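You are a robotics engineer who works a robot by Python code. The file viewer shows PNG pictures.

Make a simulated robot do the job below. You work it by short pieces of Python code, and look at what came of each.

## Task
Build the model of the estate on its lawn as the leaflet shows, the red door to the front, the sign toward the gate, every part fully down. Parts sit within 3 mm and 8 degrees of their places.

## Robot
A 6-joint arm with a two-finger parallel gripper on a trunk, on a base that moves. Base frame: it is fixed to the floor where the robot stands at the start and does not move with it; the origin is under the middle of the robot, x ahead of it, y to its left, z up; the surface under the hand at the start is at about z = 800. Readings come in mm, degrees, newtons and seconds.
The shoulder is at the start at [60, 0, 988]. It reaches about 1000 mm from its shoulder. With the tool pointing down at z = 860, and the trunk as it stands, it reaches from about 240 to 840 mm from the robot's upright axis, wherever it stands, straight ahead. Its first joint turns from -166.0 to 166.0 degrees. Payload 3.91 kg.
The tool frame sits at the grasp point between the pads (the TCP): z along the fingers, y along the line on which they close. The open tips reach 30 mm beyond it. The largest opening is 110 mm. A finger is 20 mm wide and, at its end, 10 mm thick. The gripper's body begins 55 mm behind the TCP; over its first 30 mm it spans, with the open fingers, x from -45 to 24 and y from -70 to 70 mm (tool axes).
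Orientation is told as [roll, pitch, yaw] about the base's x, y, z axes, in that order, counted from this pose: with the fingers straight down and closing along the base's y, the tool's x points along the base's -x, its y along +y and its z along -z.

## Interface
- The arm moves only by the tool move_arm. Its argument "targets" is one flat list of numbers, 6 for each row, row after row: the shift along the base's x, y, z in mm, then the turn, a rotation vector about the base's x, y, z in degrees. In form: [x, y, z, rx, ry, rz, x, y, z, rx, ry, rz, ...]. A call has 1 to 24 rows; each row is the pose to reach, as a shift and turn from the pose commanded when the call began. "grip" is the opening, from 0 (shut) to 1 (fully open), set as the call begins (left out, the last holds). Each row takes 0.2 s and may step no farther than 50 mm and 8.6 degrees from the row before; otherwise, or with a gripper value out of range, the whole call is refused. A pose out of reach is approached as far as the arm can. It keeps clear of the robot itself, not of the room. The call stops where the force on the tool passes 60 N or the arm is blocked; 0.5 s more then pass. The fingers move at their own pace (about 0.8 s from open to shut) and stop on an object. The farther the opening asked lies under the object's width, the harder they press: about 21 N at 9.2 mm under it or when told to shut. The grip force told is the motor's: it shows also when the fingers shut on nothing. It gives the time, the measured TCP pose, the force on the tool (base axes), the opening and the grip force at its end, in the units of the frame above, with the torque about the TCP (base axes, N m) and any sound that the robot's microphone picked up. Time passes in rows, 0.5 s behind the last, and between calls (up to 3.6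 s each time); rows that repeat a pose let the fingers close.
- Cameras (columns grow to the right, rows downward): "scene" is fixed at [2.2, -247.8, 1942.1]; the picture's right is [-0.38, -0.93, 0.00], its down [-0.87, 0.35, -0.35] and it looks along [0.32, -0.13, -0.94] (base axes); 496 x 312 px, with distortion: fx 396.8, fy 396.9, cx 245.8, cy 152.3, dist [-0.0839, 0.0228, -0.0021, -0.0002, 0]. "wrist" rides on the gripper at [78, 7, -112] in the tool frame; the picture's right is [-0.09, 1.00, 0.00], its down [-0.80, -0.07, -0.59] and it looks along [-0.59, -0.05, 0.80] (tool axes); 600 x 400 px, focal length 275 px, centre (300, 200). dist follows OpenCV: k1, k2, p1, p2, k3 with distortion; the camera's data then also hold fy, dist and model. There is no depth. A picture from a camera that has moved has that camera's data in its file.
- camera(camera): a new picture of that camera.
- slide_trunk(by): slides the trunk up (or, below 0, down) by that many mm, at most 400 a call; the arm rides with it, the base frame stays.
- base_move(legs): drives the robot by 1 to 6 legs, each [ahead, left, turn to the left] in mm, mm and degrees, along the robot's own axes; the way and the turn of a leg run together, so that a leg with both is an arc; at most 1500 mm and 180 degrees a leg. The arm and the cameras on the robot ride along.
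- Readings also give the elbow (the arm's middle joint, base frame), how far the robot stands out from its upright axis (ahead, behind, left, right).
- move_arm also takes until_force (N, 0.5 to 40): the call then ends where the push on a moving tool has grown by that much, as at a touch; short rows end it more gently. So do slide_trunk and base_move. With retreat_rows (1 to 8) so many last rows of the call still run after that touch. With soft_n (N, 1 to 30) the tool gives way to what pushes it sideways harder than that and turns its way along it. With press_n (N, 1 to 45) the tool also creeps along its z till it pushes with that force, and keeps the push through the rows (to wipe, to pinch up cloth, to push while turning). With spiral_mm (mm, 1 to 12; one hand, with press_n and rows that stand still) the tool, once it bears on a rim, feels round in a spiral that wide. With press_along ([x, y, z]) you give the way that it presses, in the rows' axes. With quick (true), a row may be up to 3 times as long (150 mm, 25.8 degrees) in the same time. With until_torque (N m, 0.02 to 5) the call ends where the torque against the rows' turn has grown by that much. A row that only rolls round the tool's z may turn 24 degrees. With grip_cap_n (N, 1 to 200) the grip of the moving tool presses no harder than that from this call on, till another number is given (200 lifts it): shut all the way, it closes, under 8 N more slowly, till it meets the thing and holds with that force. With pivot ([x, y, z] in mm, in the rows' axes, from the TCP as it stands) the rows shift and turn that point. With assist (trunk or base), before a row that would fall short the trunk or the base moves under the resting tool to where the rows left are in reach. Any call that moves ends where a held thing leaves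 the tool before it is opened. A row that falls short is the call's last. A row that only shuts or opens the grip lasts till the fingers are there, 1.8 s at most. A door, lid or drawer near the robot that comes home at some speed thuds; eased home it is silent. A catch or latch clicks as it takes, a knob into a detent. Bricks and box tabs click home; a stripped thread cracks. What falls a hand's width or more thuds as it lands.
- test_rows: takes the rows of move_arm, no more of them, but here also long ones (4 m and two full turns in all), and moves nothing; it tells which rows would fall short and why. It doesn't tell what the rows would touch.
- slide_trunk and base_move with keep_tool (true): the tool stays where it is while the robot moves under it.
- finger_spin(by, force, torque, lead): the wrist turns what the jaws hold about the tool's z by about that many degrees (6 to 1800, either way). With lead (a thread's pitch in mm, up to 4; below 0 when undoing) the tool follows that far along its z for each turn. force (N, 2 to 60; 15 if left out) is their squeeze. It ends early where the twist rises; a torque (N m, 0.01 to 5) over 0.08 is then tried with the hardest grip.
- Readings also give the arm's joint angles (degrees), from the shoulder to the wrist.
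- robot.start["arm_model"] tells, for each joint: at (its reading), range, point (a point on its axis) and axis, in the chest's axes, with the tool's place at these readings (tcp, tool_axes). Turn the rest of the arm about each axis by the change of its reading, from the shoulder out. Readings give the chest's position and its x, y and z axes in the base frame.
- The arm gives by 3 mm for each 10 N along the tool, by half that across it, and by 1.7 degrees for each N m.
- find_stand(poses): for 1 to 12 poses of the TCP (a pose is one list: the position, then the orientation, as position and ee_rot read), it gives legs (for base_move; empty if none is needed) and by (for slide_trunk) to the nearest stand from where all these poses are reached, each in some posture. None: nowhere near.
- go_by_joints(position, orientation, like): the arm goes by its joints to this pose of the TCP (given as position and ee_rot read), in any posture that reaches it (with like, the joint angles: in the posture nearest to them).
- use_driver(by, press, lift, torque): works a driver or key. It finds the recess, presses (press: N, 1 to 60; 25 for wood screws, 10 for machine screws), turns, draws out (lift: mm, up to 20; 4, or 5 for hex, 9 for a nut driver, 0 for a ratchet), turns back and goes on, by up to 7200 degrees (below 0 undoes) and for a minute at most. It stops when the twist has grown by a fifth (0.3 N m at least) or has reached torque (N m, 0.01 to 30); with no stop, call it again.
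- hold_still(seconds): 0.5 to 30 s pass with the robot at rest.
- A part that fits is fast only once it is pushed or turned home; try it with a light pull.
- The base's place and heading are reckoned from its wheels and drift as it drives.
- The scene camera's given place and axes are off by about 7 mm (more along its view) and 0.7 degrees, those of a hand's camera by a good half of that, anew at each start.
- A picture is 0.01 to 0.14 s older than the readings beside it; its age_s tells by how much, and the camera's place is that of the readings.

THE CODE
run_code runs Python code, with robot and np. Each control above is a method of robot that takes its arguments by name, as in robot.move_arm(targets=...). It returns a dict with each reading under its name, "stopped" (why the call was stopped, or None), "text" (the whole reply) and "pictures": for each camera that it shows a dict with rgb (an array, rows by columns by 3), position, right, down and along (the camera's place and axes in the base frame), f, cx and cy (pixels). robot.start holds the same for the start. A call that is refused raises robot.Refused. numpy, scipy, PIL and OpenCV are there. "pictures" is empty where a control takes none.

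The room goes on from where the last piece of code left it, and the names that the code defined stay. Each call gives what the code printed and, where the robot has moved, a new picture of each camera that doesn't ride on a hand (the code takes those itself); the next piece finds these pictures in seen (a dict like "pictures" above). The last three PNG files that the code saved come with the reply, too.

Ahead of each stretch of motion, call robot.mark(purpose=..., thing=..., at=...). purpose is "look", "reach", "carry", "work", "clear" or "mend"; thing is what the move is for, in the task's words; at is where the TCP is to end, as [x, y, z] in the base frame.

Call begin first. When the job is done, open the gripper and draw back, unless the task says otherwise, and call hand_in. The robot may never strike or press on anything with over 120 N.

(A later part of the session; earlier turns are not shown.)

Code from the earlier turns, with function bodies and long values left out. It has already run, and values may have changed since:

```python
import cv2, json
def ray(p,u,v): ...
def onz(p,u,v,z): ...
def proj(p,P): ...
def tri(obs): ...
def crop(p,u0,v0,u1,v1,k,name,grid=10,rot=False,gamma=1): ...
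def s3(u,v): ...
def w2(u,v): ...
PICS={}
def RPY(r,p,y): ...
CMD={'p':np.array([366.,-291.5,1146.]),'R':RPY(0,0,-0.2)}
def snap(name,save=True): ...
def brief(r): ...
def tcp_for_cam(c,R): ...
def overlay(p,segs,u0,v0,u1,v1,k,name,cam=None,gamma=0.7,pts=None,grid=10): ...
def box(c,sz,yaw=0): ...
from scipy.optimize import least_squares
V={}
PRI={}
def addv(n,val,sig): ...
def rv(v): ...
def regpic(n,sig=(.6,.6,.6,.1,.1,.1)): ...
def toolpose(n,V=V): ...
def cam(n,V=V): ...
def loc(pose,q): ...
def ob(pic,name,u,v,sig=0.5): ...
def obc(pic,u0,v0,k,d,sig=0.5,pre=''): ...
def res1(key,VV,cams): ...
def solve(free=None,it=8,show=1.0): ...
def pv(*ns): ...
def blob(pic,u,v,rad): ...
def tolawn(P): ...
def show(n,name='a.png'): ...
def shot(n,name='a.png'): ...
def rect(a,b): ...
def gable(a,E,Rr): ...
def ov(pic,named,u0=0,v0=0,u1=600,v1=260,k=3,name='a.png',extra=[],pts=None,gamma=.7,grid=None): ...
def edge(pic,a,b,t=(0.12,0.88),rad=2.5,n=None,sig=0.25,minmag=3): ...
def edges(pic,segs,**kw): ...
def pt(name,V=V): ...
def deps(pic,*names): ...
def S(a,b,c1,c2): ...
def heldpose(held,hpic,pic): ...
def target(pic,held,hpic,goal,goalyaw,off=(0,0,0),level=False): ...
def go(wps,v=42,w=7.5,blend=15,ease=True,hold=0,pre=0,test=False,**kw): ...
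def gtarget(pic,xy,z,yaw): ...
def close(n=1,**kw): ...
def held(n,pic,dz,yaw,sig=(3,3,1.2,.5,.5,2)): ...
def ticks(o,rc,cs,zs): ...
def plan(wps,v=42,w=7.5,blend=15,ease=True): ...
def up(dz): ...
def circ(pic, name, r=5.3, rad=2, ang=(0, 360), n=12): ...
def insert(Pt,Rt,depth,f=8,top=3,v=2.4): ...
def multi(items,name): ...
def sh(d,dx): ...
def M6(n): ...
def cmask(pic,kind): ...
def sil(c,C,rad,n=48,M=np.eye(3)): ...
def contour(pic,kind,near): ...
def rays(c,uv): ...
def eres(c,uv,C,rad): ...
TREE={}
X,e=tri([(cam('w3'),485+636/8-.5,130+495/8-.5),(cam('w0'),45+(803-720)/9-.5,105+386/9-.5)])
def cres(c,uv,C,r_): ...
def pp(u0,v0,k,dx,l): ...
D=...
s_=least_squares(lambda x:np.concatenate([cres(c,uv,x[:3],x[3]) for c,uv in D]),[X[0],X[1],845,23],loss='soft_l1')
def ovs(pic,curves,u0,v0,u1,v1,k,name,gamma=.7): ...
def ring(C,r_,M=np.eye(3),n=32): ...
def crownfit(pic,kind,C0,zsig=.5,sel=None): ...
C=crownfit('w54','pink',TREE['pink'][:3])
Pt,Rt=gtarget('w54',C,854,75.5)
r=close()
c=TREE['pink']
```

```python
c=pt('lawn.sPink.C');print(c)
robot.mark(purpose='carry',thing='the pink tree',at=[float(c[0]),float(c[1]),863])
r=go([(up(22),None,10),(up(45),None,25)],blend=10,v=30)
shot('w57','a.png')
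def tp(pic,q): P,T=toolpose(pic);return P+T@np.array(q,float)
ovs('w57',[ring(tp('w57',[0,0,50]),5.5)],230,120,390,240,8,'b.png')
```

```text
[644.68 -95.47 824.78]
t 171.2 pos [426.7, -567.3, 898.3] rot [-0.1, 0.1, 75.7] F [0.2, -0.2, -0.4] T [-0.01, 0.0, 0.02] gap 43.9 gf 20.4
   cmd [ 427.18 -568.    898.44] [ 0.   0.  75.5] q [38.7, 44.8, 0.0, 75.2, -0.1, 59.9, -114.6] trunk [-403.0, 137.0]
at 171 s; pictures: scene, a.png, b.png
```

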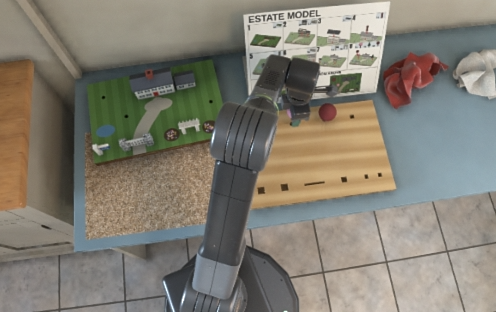

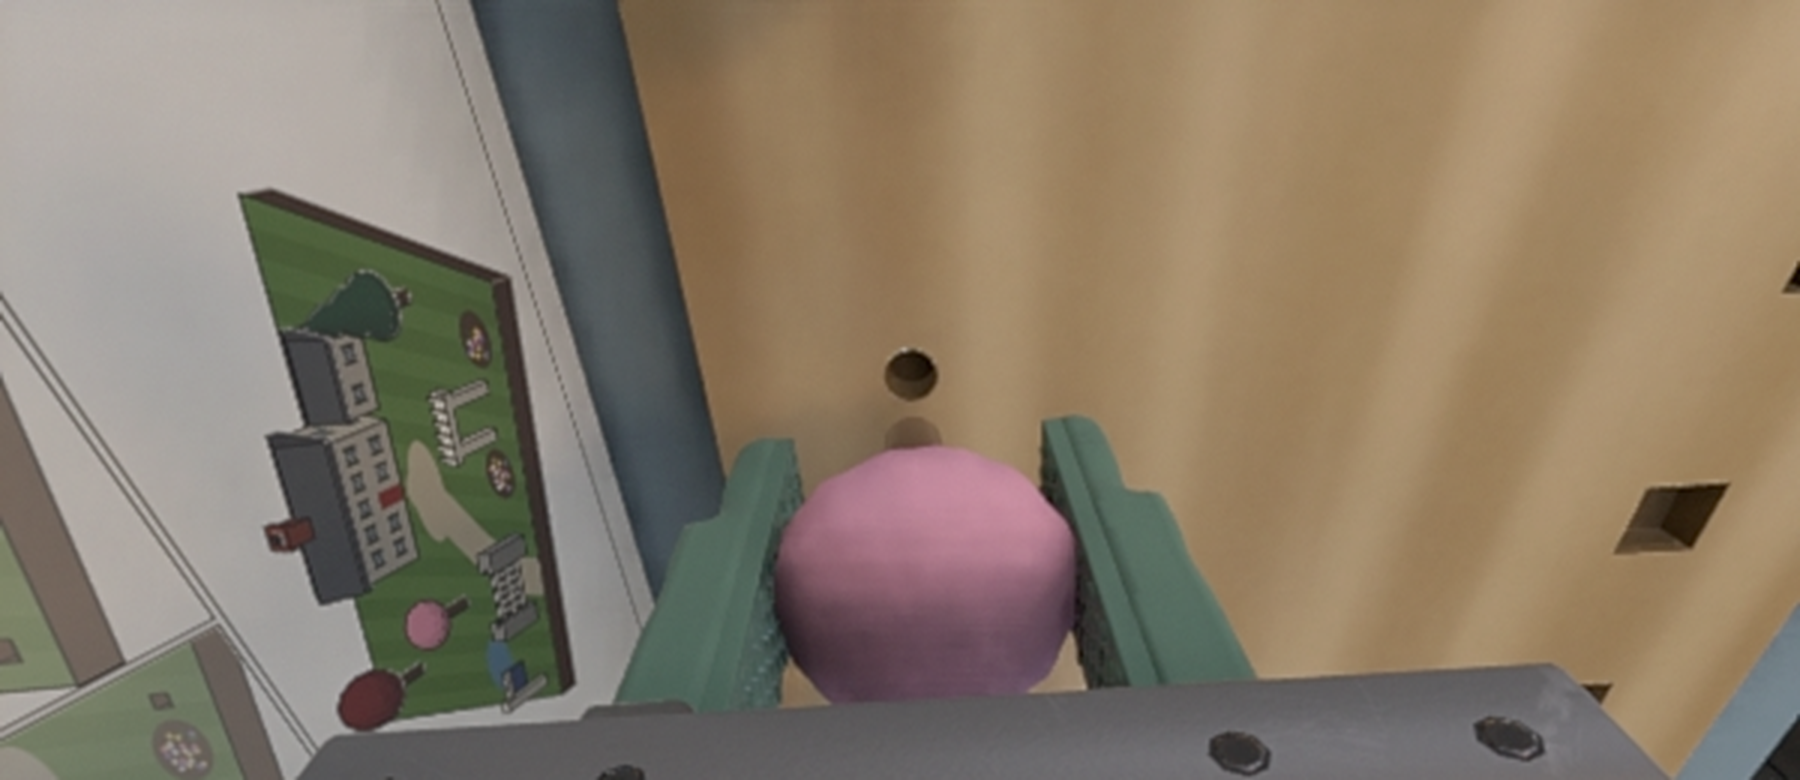

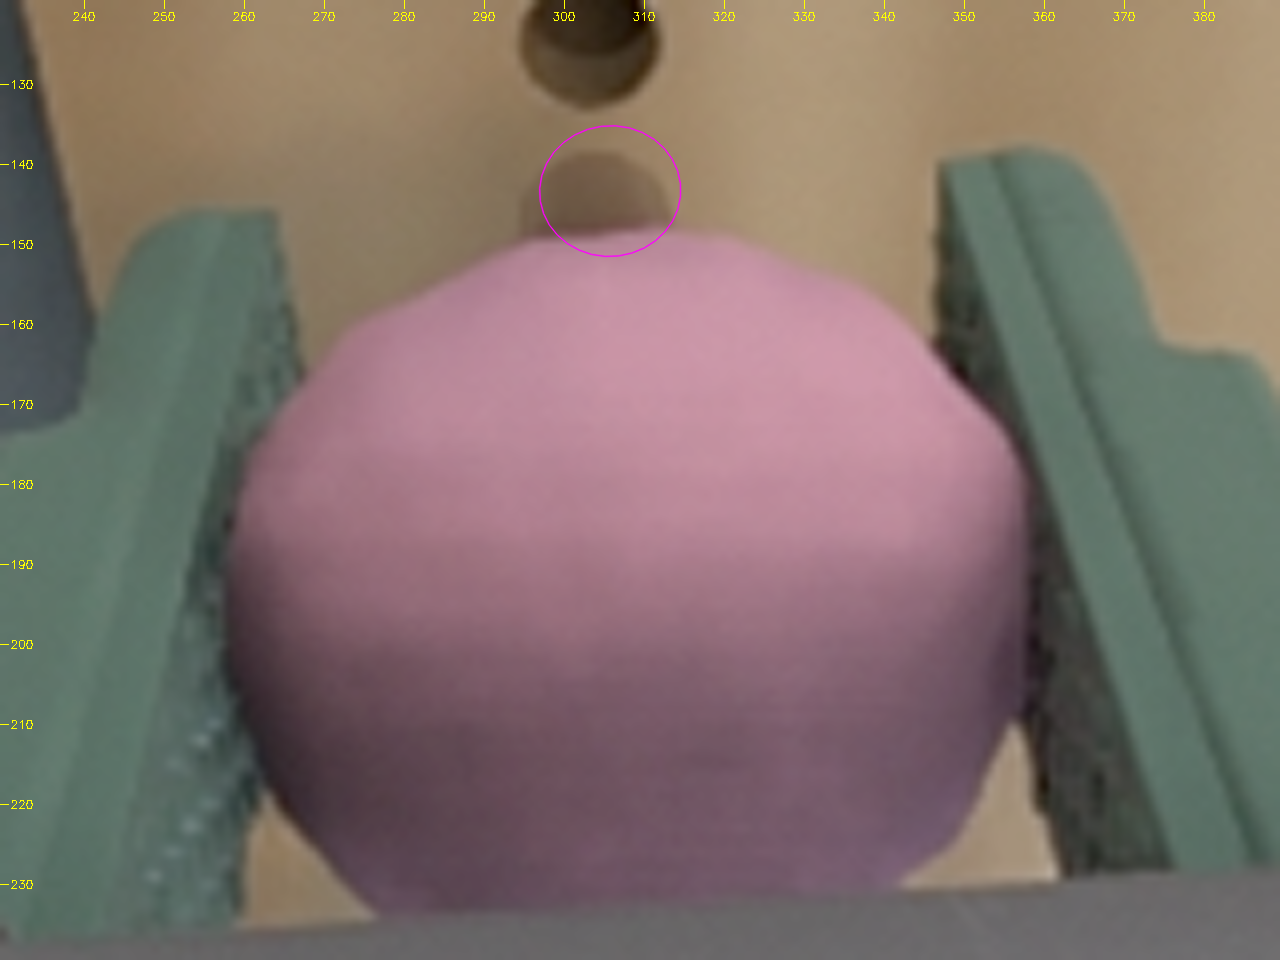

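```python
r=go([(up(97)+[0,4,0],None),([c[0]-5,c[1]-12,985],(0,0,81)),([c[0]-.3,c[1]-2,894],None,28)],blend=14,v=46)
shot('w58','a.png')
ovs('w58',[ring(c,6.3)],275,105,335,160,18,'b.png')
```

```text
t 175.8 pos [645.0, -97.2, 895.7] rot [0.1, -0.1, 81.0] F [-0.6, -0.6, 0.8] T [0.0, -0.01, 0.06] gap 43.9 gf 20.5
   cmd [644.38 -97.47 894.  ] [ 0.  0. 81.] q [-12.7, 50.9, 0.0, 63.7, 0.1, 65.4, -68.5] trunk [-403.0, 137.0]
at 176 s; pictures: scene, a.png, b.png
```

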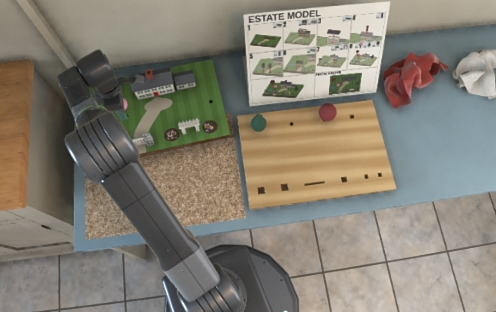

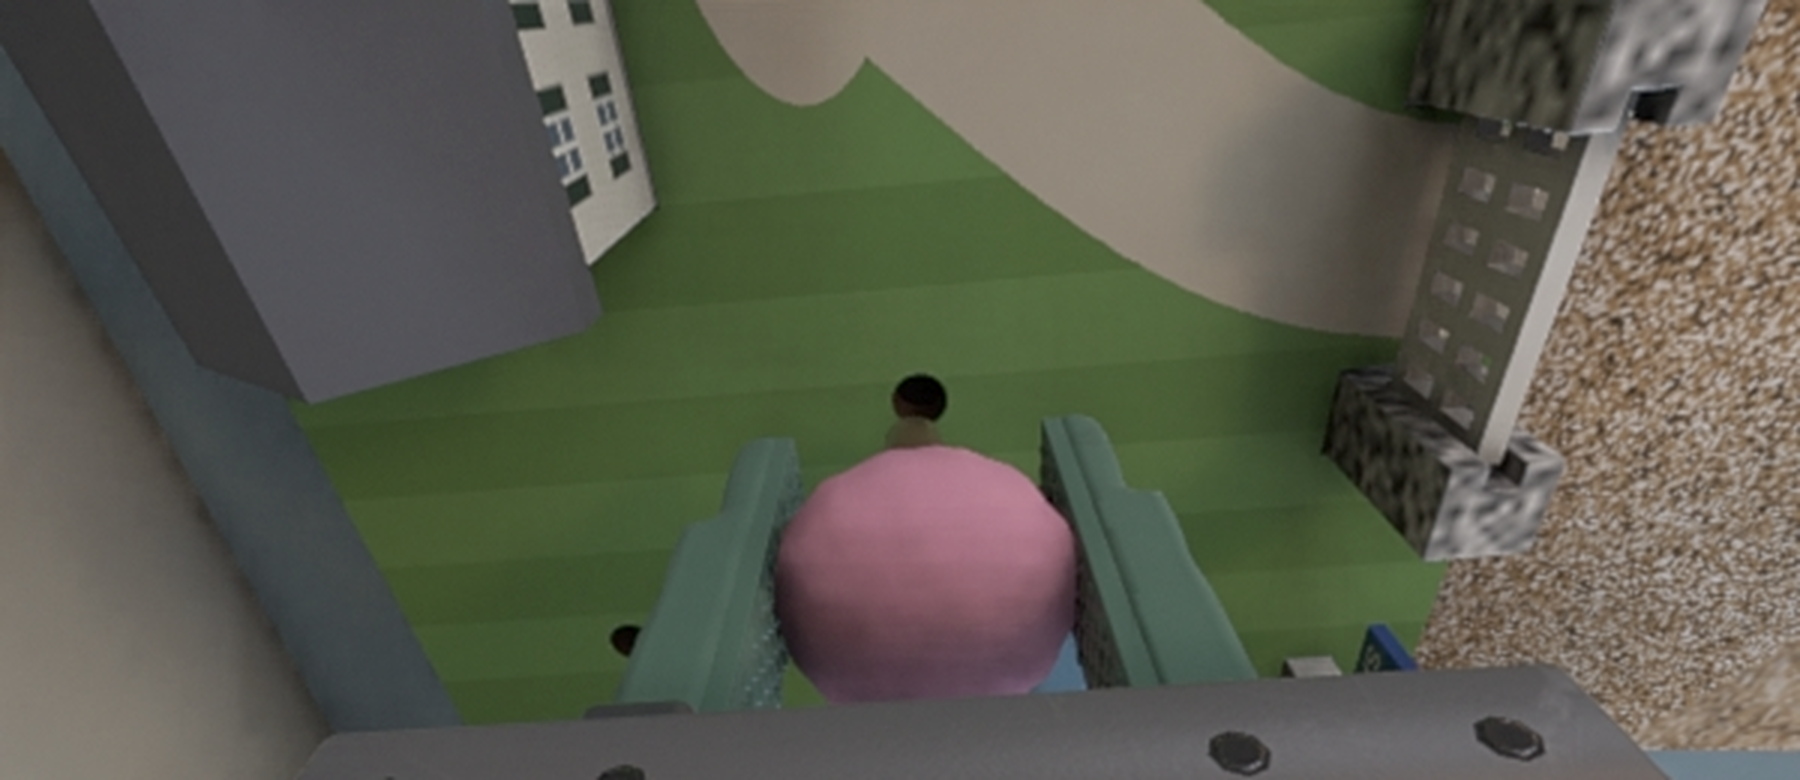

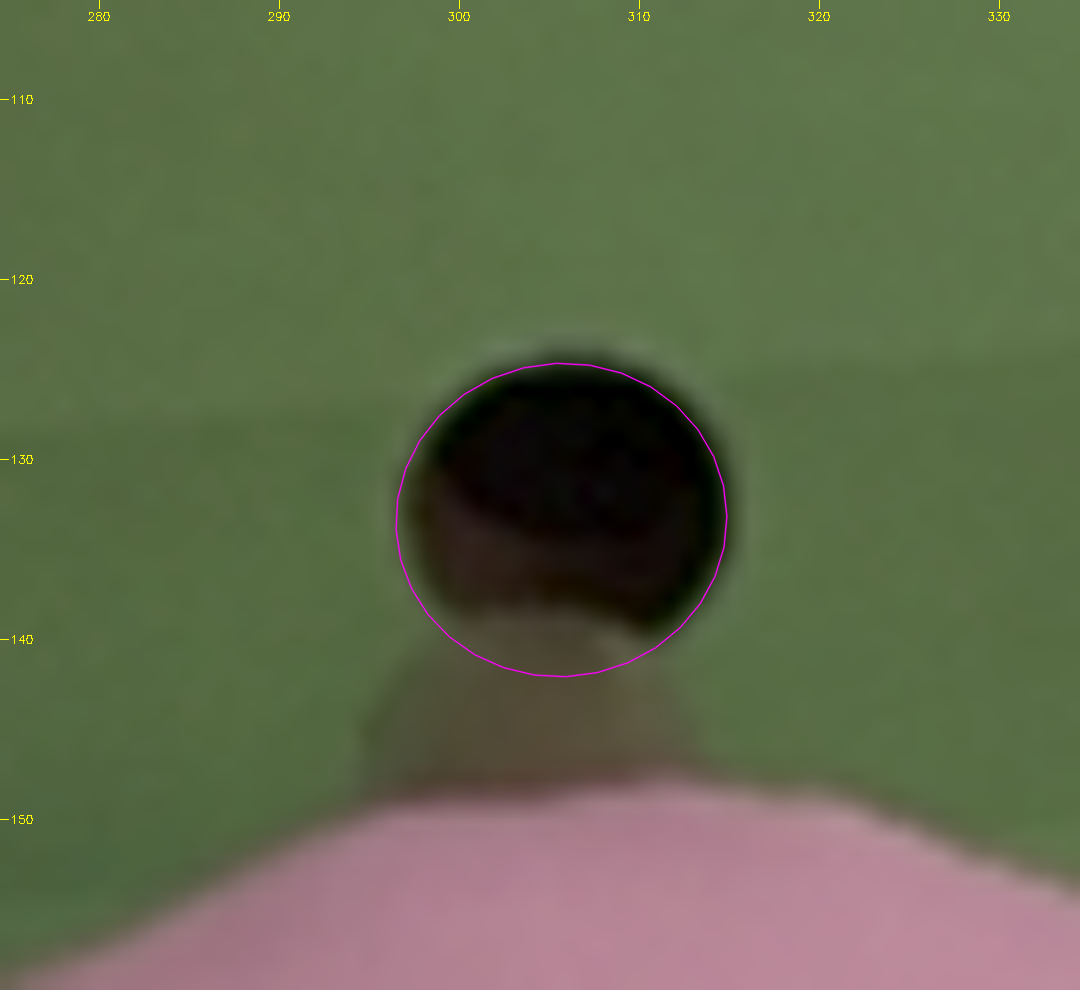

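```python
def circfit(pic,uv,z,r0,rs=.2):
    c_=cam(pic);q=onz(c_,*uv.mean(0),z)
    s_=least_squares(lambda x:np.r_[cres(c_,uv,np.r_[x[:2],z],x[2])/.25,(x[2]-r0)/rs],[q[0],q[1]+2,r0]);print('circle',s_.x,np.round(s_.fun*.25,1));return np.r_[s_.x[:2],z]
L=toolpose('w56')[0][2]-V['tray'][2]+12;P,T=toolpose('w58');print('L',L,P)
H=circfit('w58',pp(275,105,18,0,[(402,510),(430,420),(490,372),(570,352),(650,375),(710,430),(738,510),(715,590),(660,635),(450,610)]),V['lawn'][2],6.4)
B=circfit('w58',pp(275,105,18,0,[(357,770),(372,715),(410,655),(470,618),(540,606),(600,615),(660,660),(698,730)]),P[2]-L,6.0)
print(H-B,'trunk in tool',T.T@(B-P))
Pt=CMD['p']+(H-B);print(Pt)
assert np.linalg.norm((H-B)[:2])<3
r=insert(Pt,None,13,f=6,v=2.2)
shot('w59','a.png')
ovs('w59',[ring(c,6.3)],230,120,390,240,8,'b.png')
```

```text
L 50.02453945881916 [644.64 -97.35 894.59]
circle [644.26 -95.83   6.29] [ 0.1  0.1 -0.  -0.  -0.2 -0.1  0.1  0.2 -0.1 -0.2 -0.1]
circle [646.17 -95.18   5.99] [ 0.1 -0.1 -0.  -0.   0.   0.1 -0.  -0.  -0. ]
[ -1.92  -0.65 -19.79] trunk in tool [-2.36 -1.24 50.02]
[642.46 -98.12 874.21]
t 179.3 pos [641.6, -99.8, 862.2] rot [-0.2, -0.2, 81.1] F [2.3, 1.4, 0.2] T [0.05, -0.07, 0.0] gap 43.9 gf 20.0
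   > stopped in row 15: the force on the tool changed by as much as was asked; the commanded pose now lies on the row's line, as far along as the tool got
   cmd [642.46 -98.12 861.4 ] [ 0.  0. 81.] q [-12.6, 53.0, 0.0, 65.7, 0.1, 60.9, -68.6] trunk [-403.0, 137.0]
sank 12.809101978235617
at 179 s; pictures: scene, a.png, b.png
```

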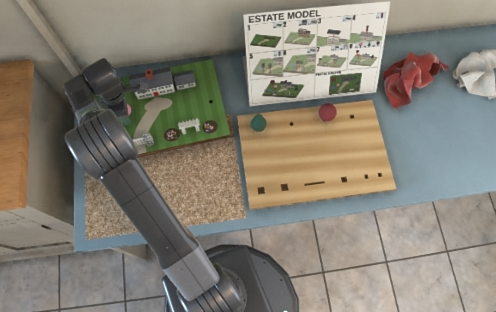

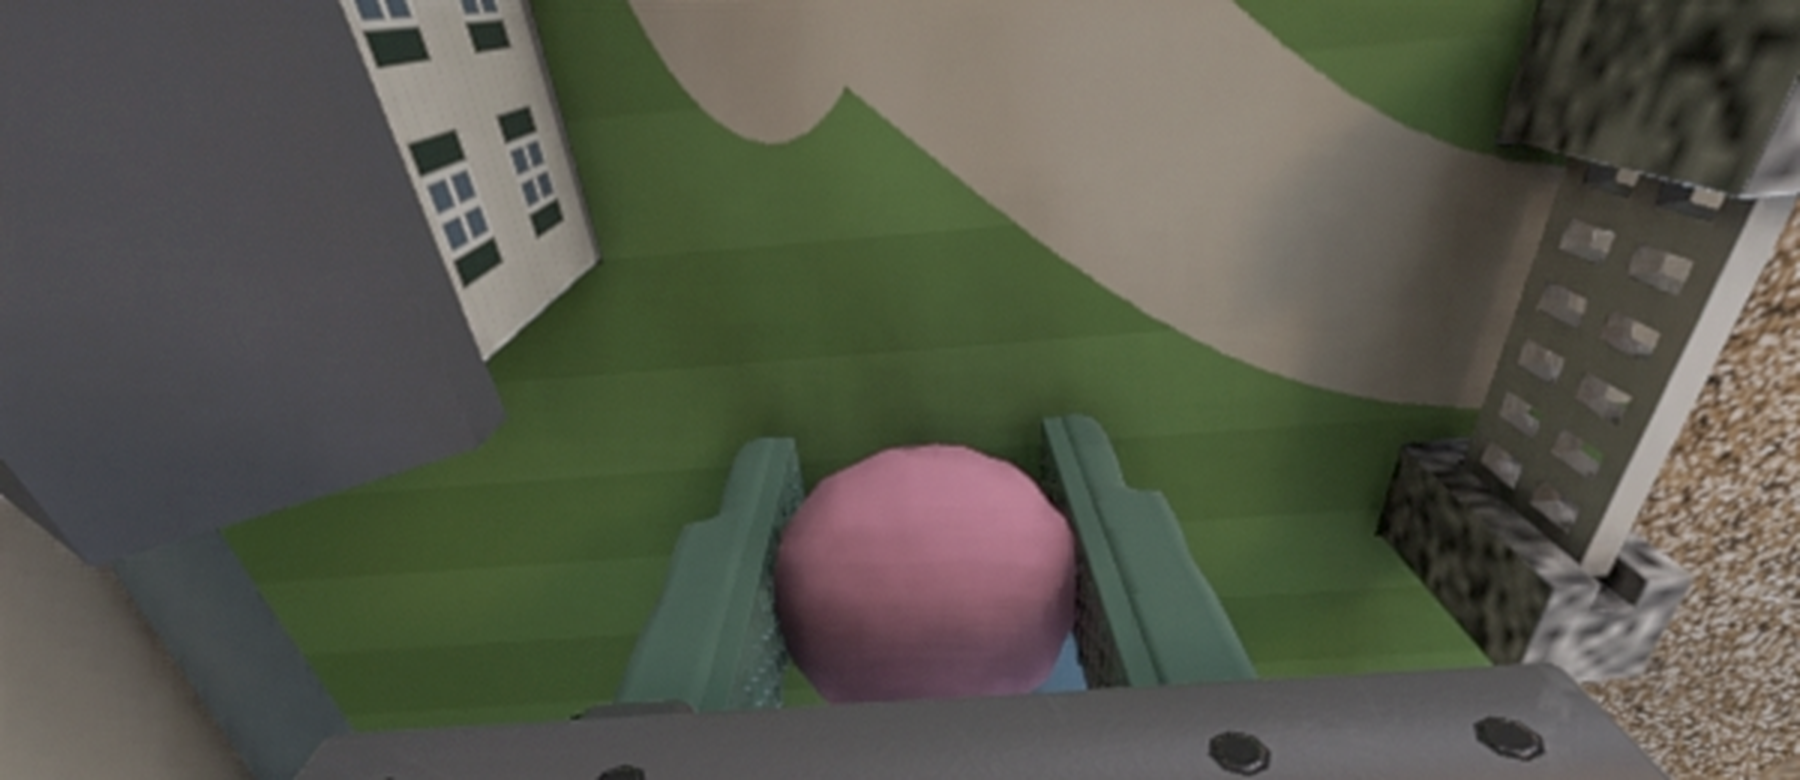

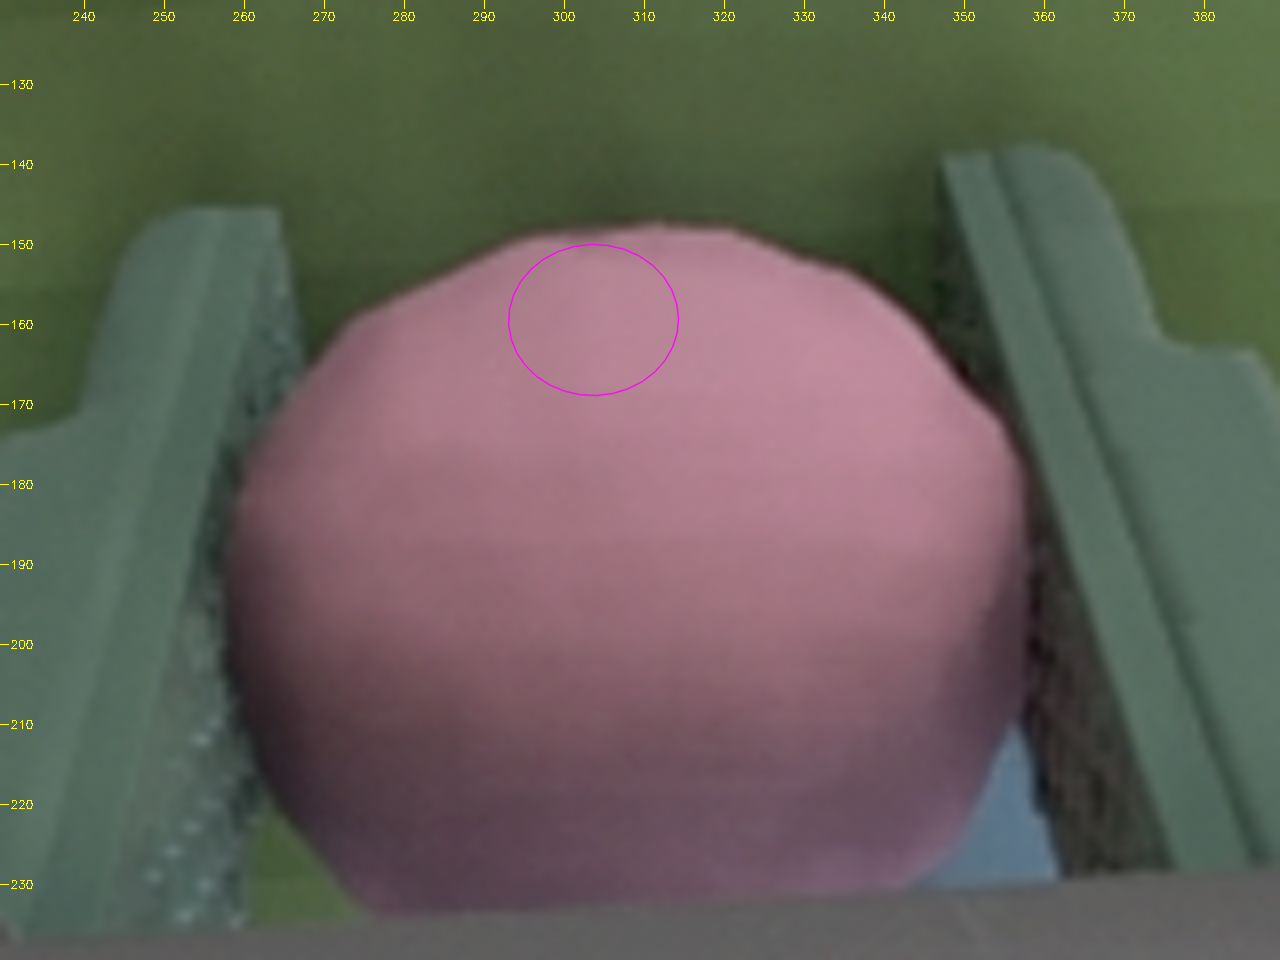

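```python
robot.mark(purpose='clear',thing='the pink tree',at=[644,-97,945])
r=go([(up(84)+[1.5,1,0],None)],grip=68/110,pre=2,v=30)
shot('w60','a.png')
c=pt('lawn.sPink.C');C=crownfit('w60','pink',c+[0,0,44.4],zsig=3);print(C-c)
ovs('w60',[sil(cam('w60'),c+[0,0,44.4],TREE['pink'][3:])],230,70,390,190,8,'b.png')
```

```text
t 181.4 pos [642.8, -95.7, 946.3] rot [-0.1, -0.1, 81.1] F [-0.7, -0.6, -0.4] T [0.03, 0.0, 0.01] gap 67.9 gf 0.1
   cmd [643.96 -97.12 945.4 ] [ 0.  0. 81.] q [-12.9, 47.3, 0.0, 61.5, 0.1, 70.9, -68.3] trunk [-403.0, 137.0]
crown [643.1  -95.17 868.64  -0.83] med 1.2095348569553666
[-1.58  0.3  43.87]
at 181 s; pictures: scene, a.png, b.png
```

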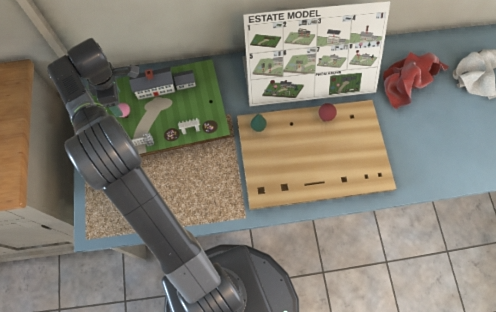

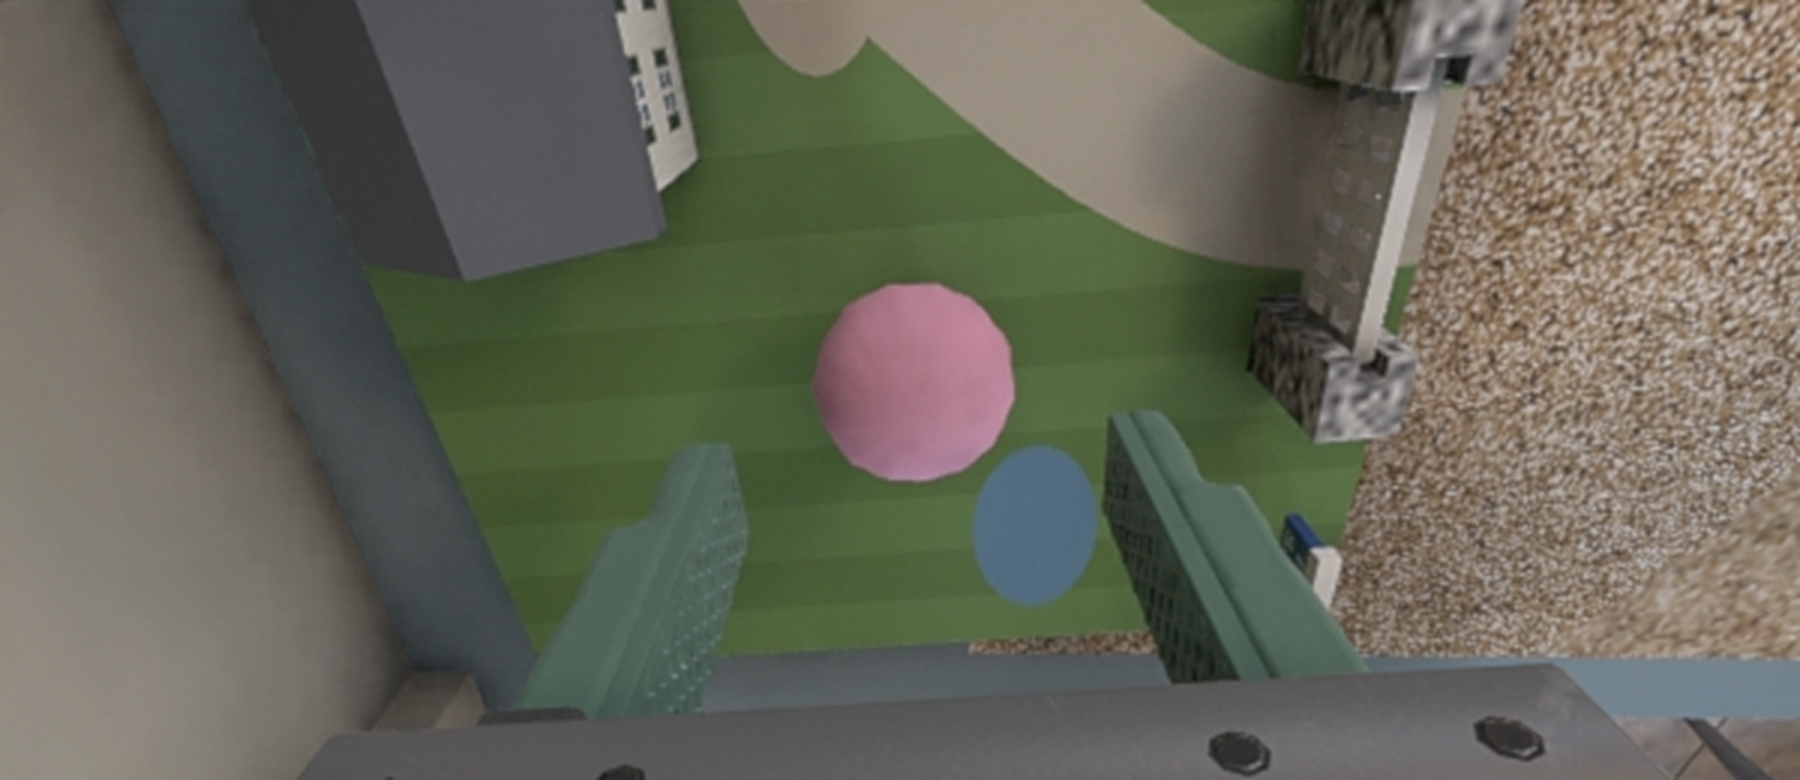

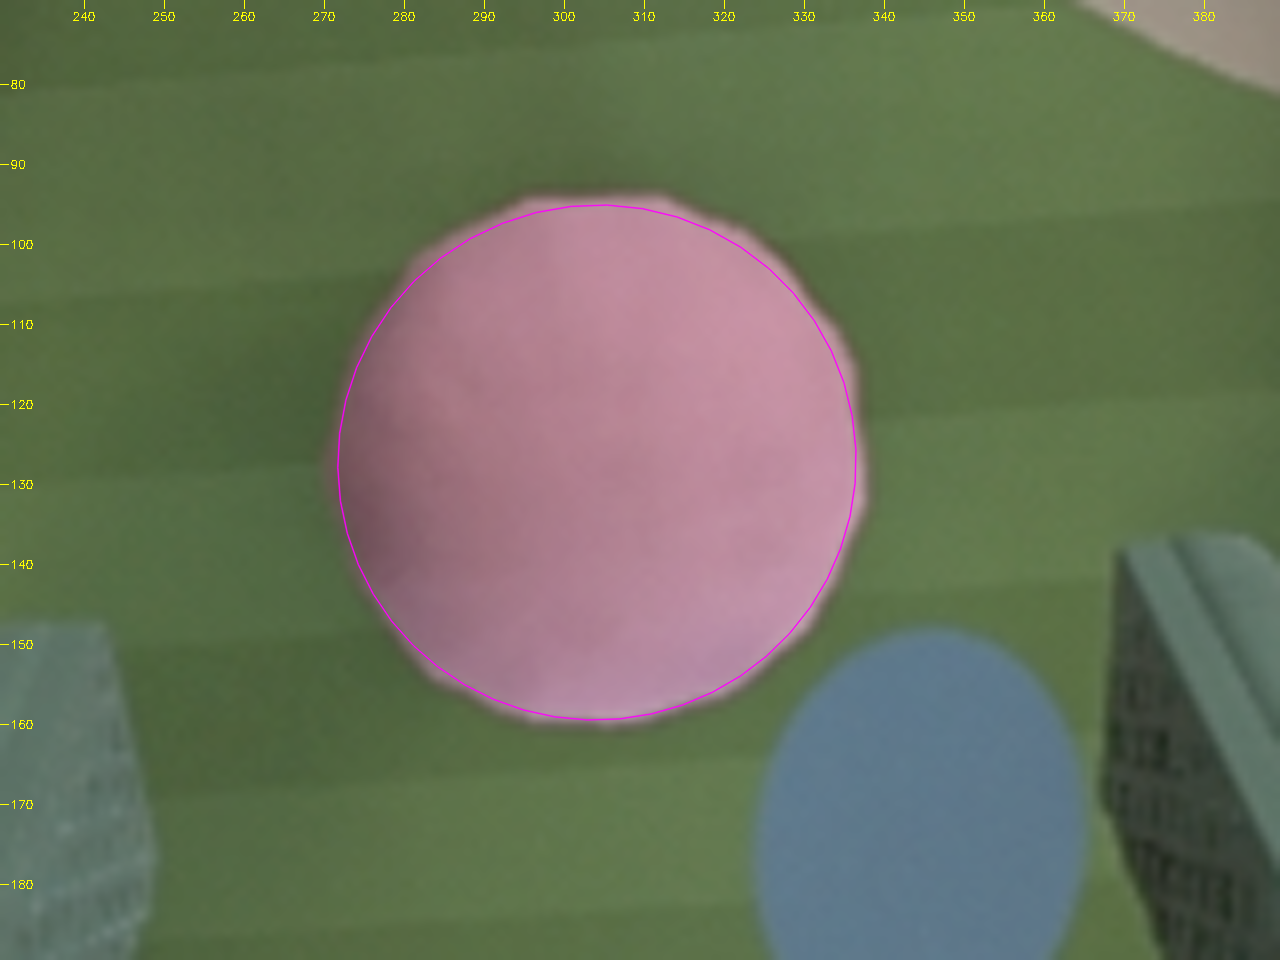

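```python
Rg=RPY(0,-18,-14.5);tz=Rg.apply([0,0,-1]);print(tz)
F=np.array([454.8,-466.1,842.6]);G=F-tz*21
robot.mark(purpose='reach',thing='the fir tree',at=[float(x) for x in G])
r=go([([620,-135,980],(0,0,72)),(G+[4,10,118],Rg),(G+[0.5,0,88],None,28)],blend=14,v=45,w=8)
shot('w61','a.png')
ovs('w61',[ring(F,25),ring([454.8,-465.6,912],1)],230,20,390,180,7,'b.png',gamma=.55)
```

```text
[ 0.3  -0.08 -0.95]
t 185.4 pos [448.8, -464.4, 950.5] rot [0.0, -18.2, -14.4] F [0.7, 0.1, 0.5] T [0.0, -0.03, -0.01] gap 67.9 gf 0.0
   cmd [ 449.02 -464.48  950.57] [  0.  -18.  -14.5] q [30.2, 29.7, 0.0, 92.1, 7.6, 40.9, -21.0] trunk [-403.0, 137.0]
at 185 s; pictures: scene, a.png, b.png
```

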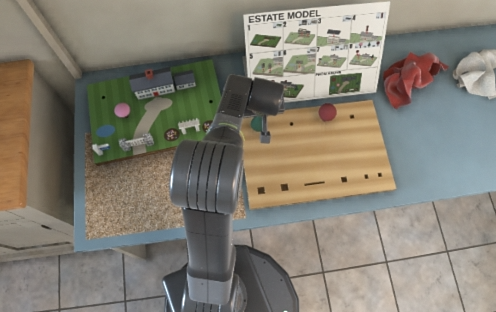

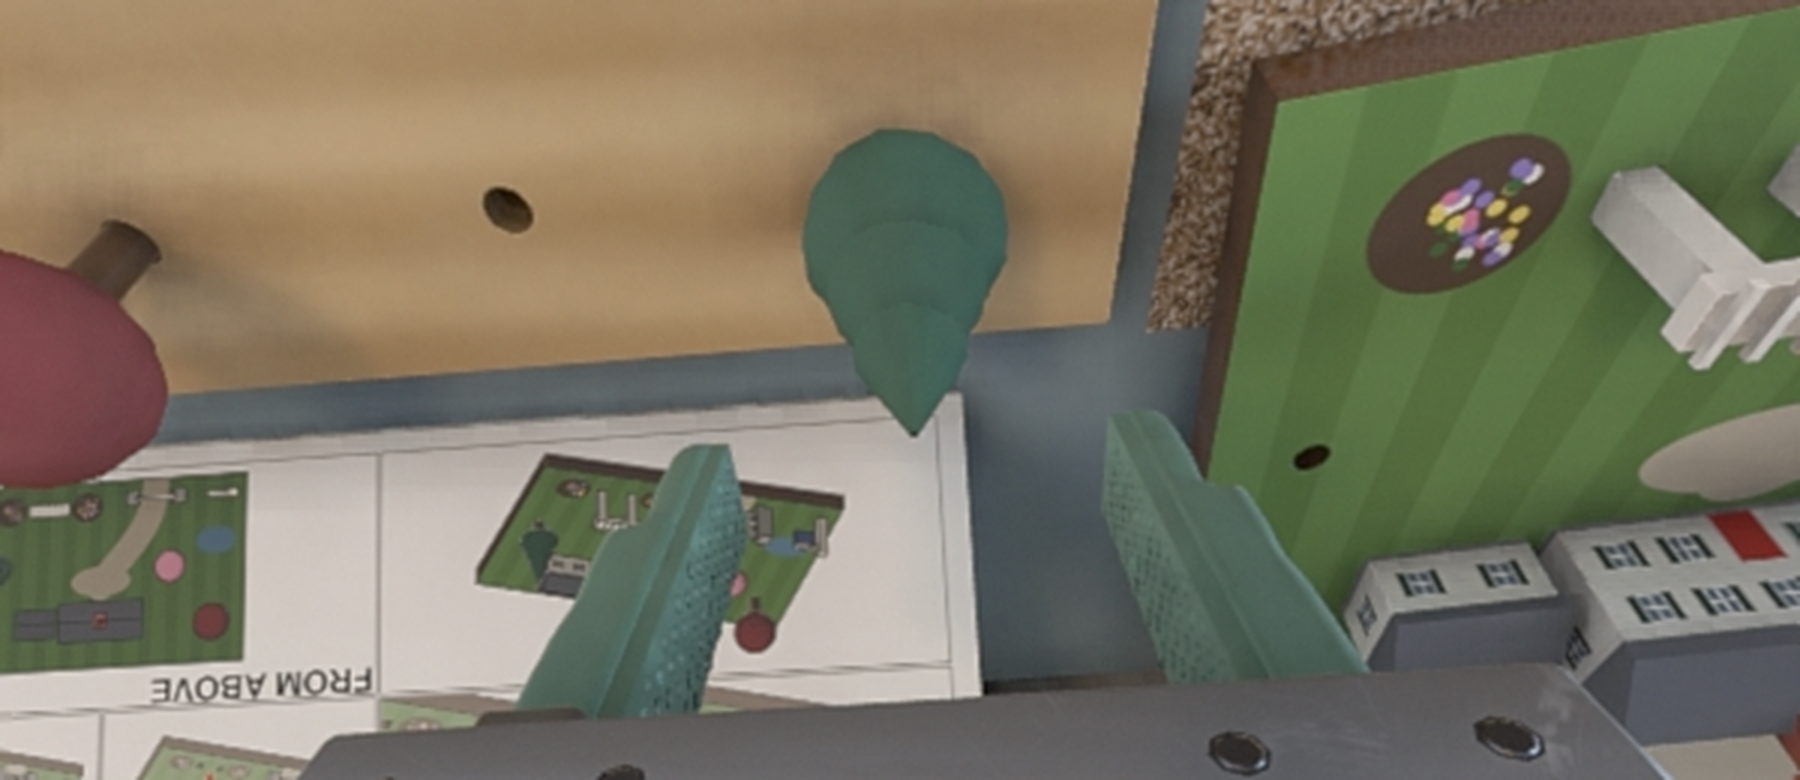

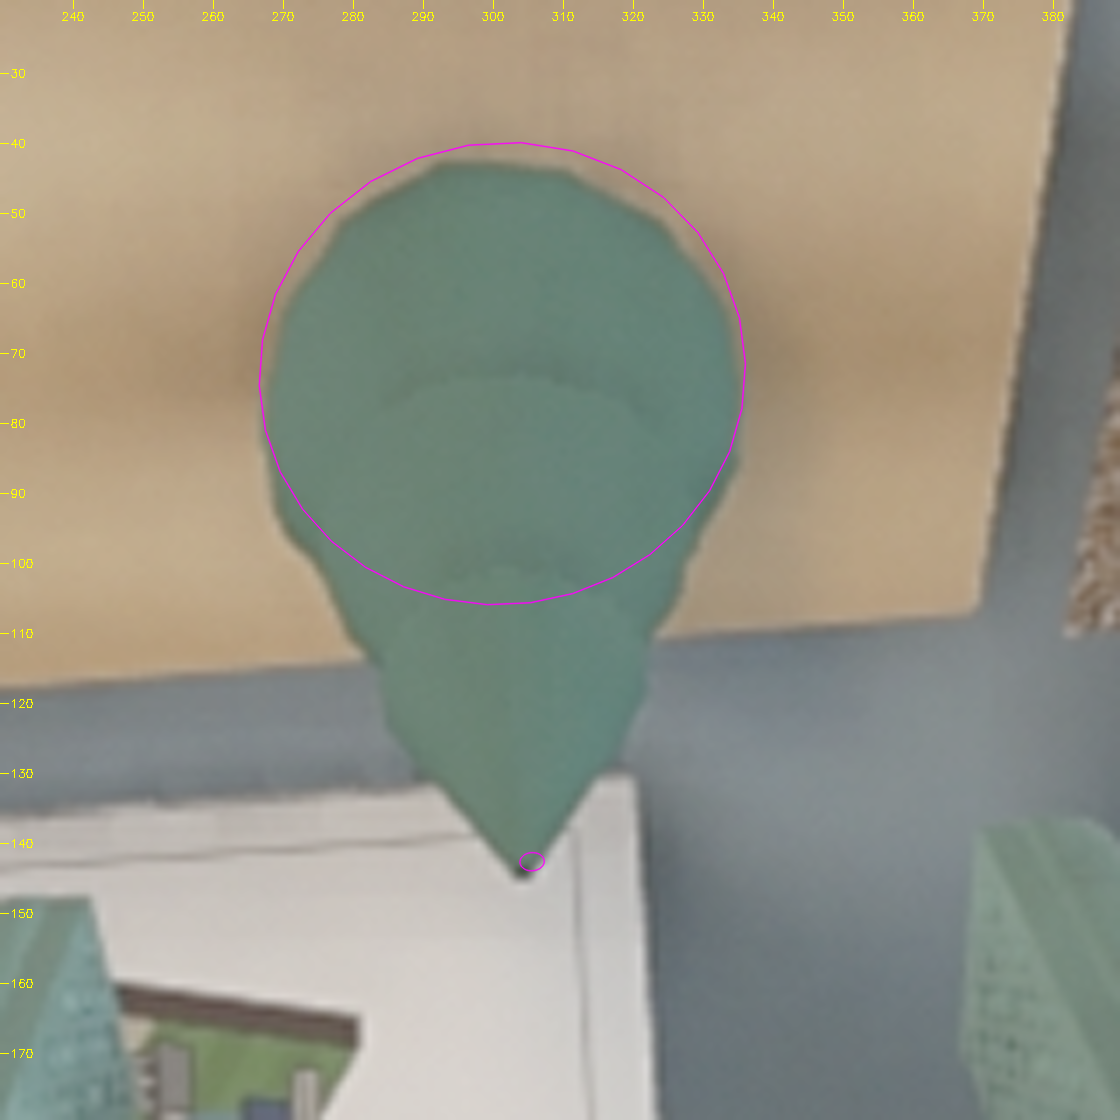

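```python
PRI['d_w61'][1][:3]=.9
obc('w61',230,20,7,{'tray.tr.BL':(980,613)},.6);obc('w61',0,0,3,{'lawn.la.FR':(1279,101)},.6)
u,v=blob('w61',437,152,10);ob('w61','lawn.sGreen.C',u,v,.3)
edges('w61',[S('tray','tr','BL','FL')],t=(.03,.25),rad=3);edges('w61',[S('tray','tr','BL','BR')],t=(.22,.55),rad=3)
solve(show=2.3);pv('d_w61','sGreen')
vs=pp(230,20,7,0,[(280,525),(262,420),(283,310),(340,220),(435,163),(567,172),(668,222),(730,320),(742,450)])
D2=[(cam(n),uv) for n,(c_,uv) in zip(['w3','w0','w1','w4','w29'],D)]+[(cam('w61'),vs[1:])]*2
s_=least_squares(lambda x:np.concatenate([cres(c_,uv,x[:3],x[3]) for c_,uv in D2]),TREE['fir'],loss='soft_l1');TREE['fir']=s_.x;print(s_.x,np.round(s_.fun,1))
X,e=tri([(cam('w3'),485+636/8-.5,130+495/8-.5),(cam('w0'),45+(803-720)/9-.5,105+386/9-.5),(cam('w61'),230+523/7-.5,20+880/7-.5)]);print('apex',X,e)
for q in vs:
    d=onz(cam('w61'),*q,s_.x[2])-s_.x[:3];print(round(np.degrees(np.arctan2(d[1],d[0]))+14.5,1),round(np.linalg.norm(d),1))
```

```text
rms 0.5316762586357304
d_w61 [-0.55  0.5  -0.42  0.04  0.02 -0.02] +- [0.57 0.45 0.67 0.09 0.09 0.08]
sGreen [   9.      9.      0.    -15.2  -175.29] +- [3.   3.   0.   0.46 0.39]
[ 455.27 -466.44  842.43   25.04] [-0.1  0.1  0.1  0.9  1.2  0.3 -0.1  0.4 -0.1 -0.3 -0.4  0.1  0.  -1.2  1.7 -0.2  0.6  0.3 -0.4  0.   0.   0.2  0.7  0.2  0.6  1.6 -0.6 -0.1 -0.5
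 -1.  -0.8  0.4 -0.6 -1.2 -0.4  0.3 -0.5 -0.   0.   1.4 -0.6 -1.2 -0.4  0.3 -0.5 -0.   0.   1.4]
apex [ 454.82 -465.8   912.28] [array([-0.2,  0.2]), array([-0.2,  0.1]), array([ 0.5, -0.7])]
-65.6 27.0
-92.7 24.4
-121.5 23.9
-146.7 24.7
189.1 25.3
160.3 24.6
134.9 25.0
107.3 25.1
75.1 26.5
at 185 s; pictures: none, as the robot has not moved
```

```python
Rg=RPY(0,-18,-6.5);tz=Rg.apply([0,0,-1])
F=np.array([455.0,-466.1,842.6]);G=F-tz*21+(PICS['w61']['cmd'][0]-toolpose('w61')[0])*.7;print(G)
r=go([(G+[0,0,30],Rg),(G,None,15)],v=26)
assert not r['stopped'] and abs(r['ft_force'][2])<3
shot('w62','b.png')
r=close()
shot('w63','a.png')
ovs('w63',[ring(F,25),ring([455,-466,V['tray'][2]],6.3)],220,90,400,240,7,'c.png',gamma=.55)
```

```text
[ 449.12 -465.97  863.07]
t 187.0 pos [448.6, -465.6, 863.1] rot [0.3, -17.7, -6.8] F [0.4, 0.1, 0.2] T [0.0, 0.0, -0.02] gap 67.9 gf 0.0
   cmd [ 449.12 -465.97  863.07] [ -0.  -18.   -6.5] q [31.6, 39.2, 0.0, 93.6, 14.6, 32.0, -36.4] trunk [-403.0, 137.0]
t 188.3 pos [449.9, -464.9, 864.5] rot [0.2, -17.9, -6.8] F [-0.4, -1.1, -0.2] T [0.01, -0.03, 0.0] gap 46.4 gf 20.8
   > mean force: [-0.2, -0.21, 0.05]
   cmd [ 449.12 -465.97  863.07] [ -0.  -18.   -6.5] q [31.5, 39.0, 0.0, 93.7, 14.5, 31.7, -36.3] trunk [-403.0, 137.0]
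at 188 s; pictures: scene, b.png, a.png, c.png
```

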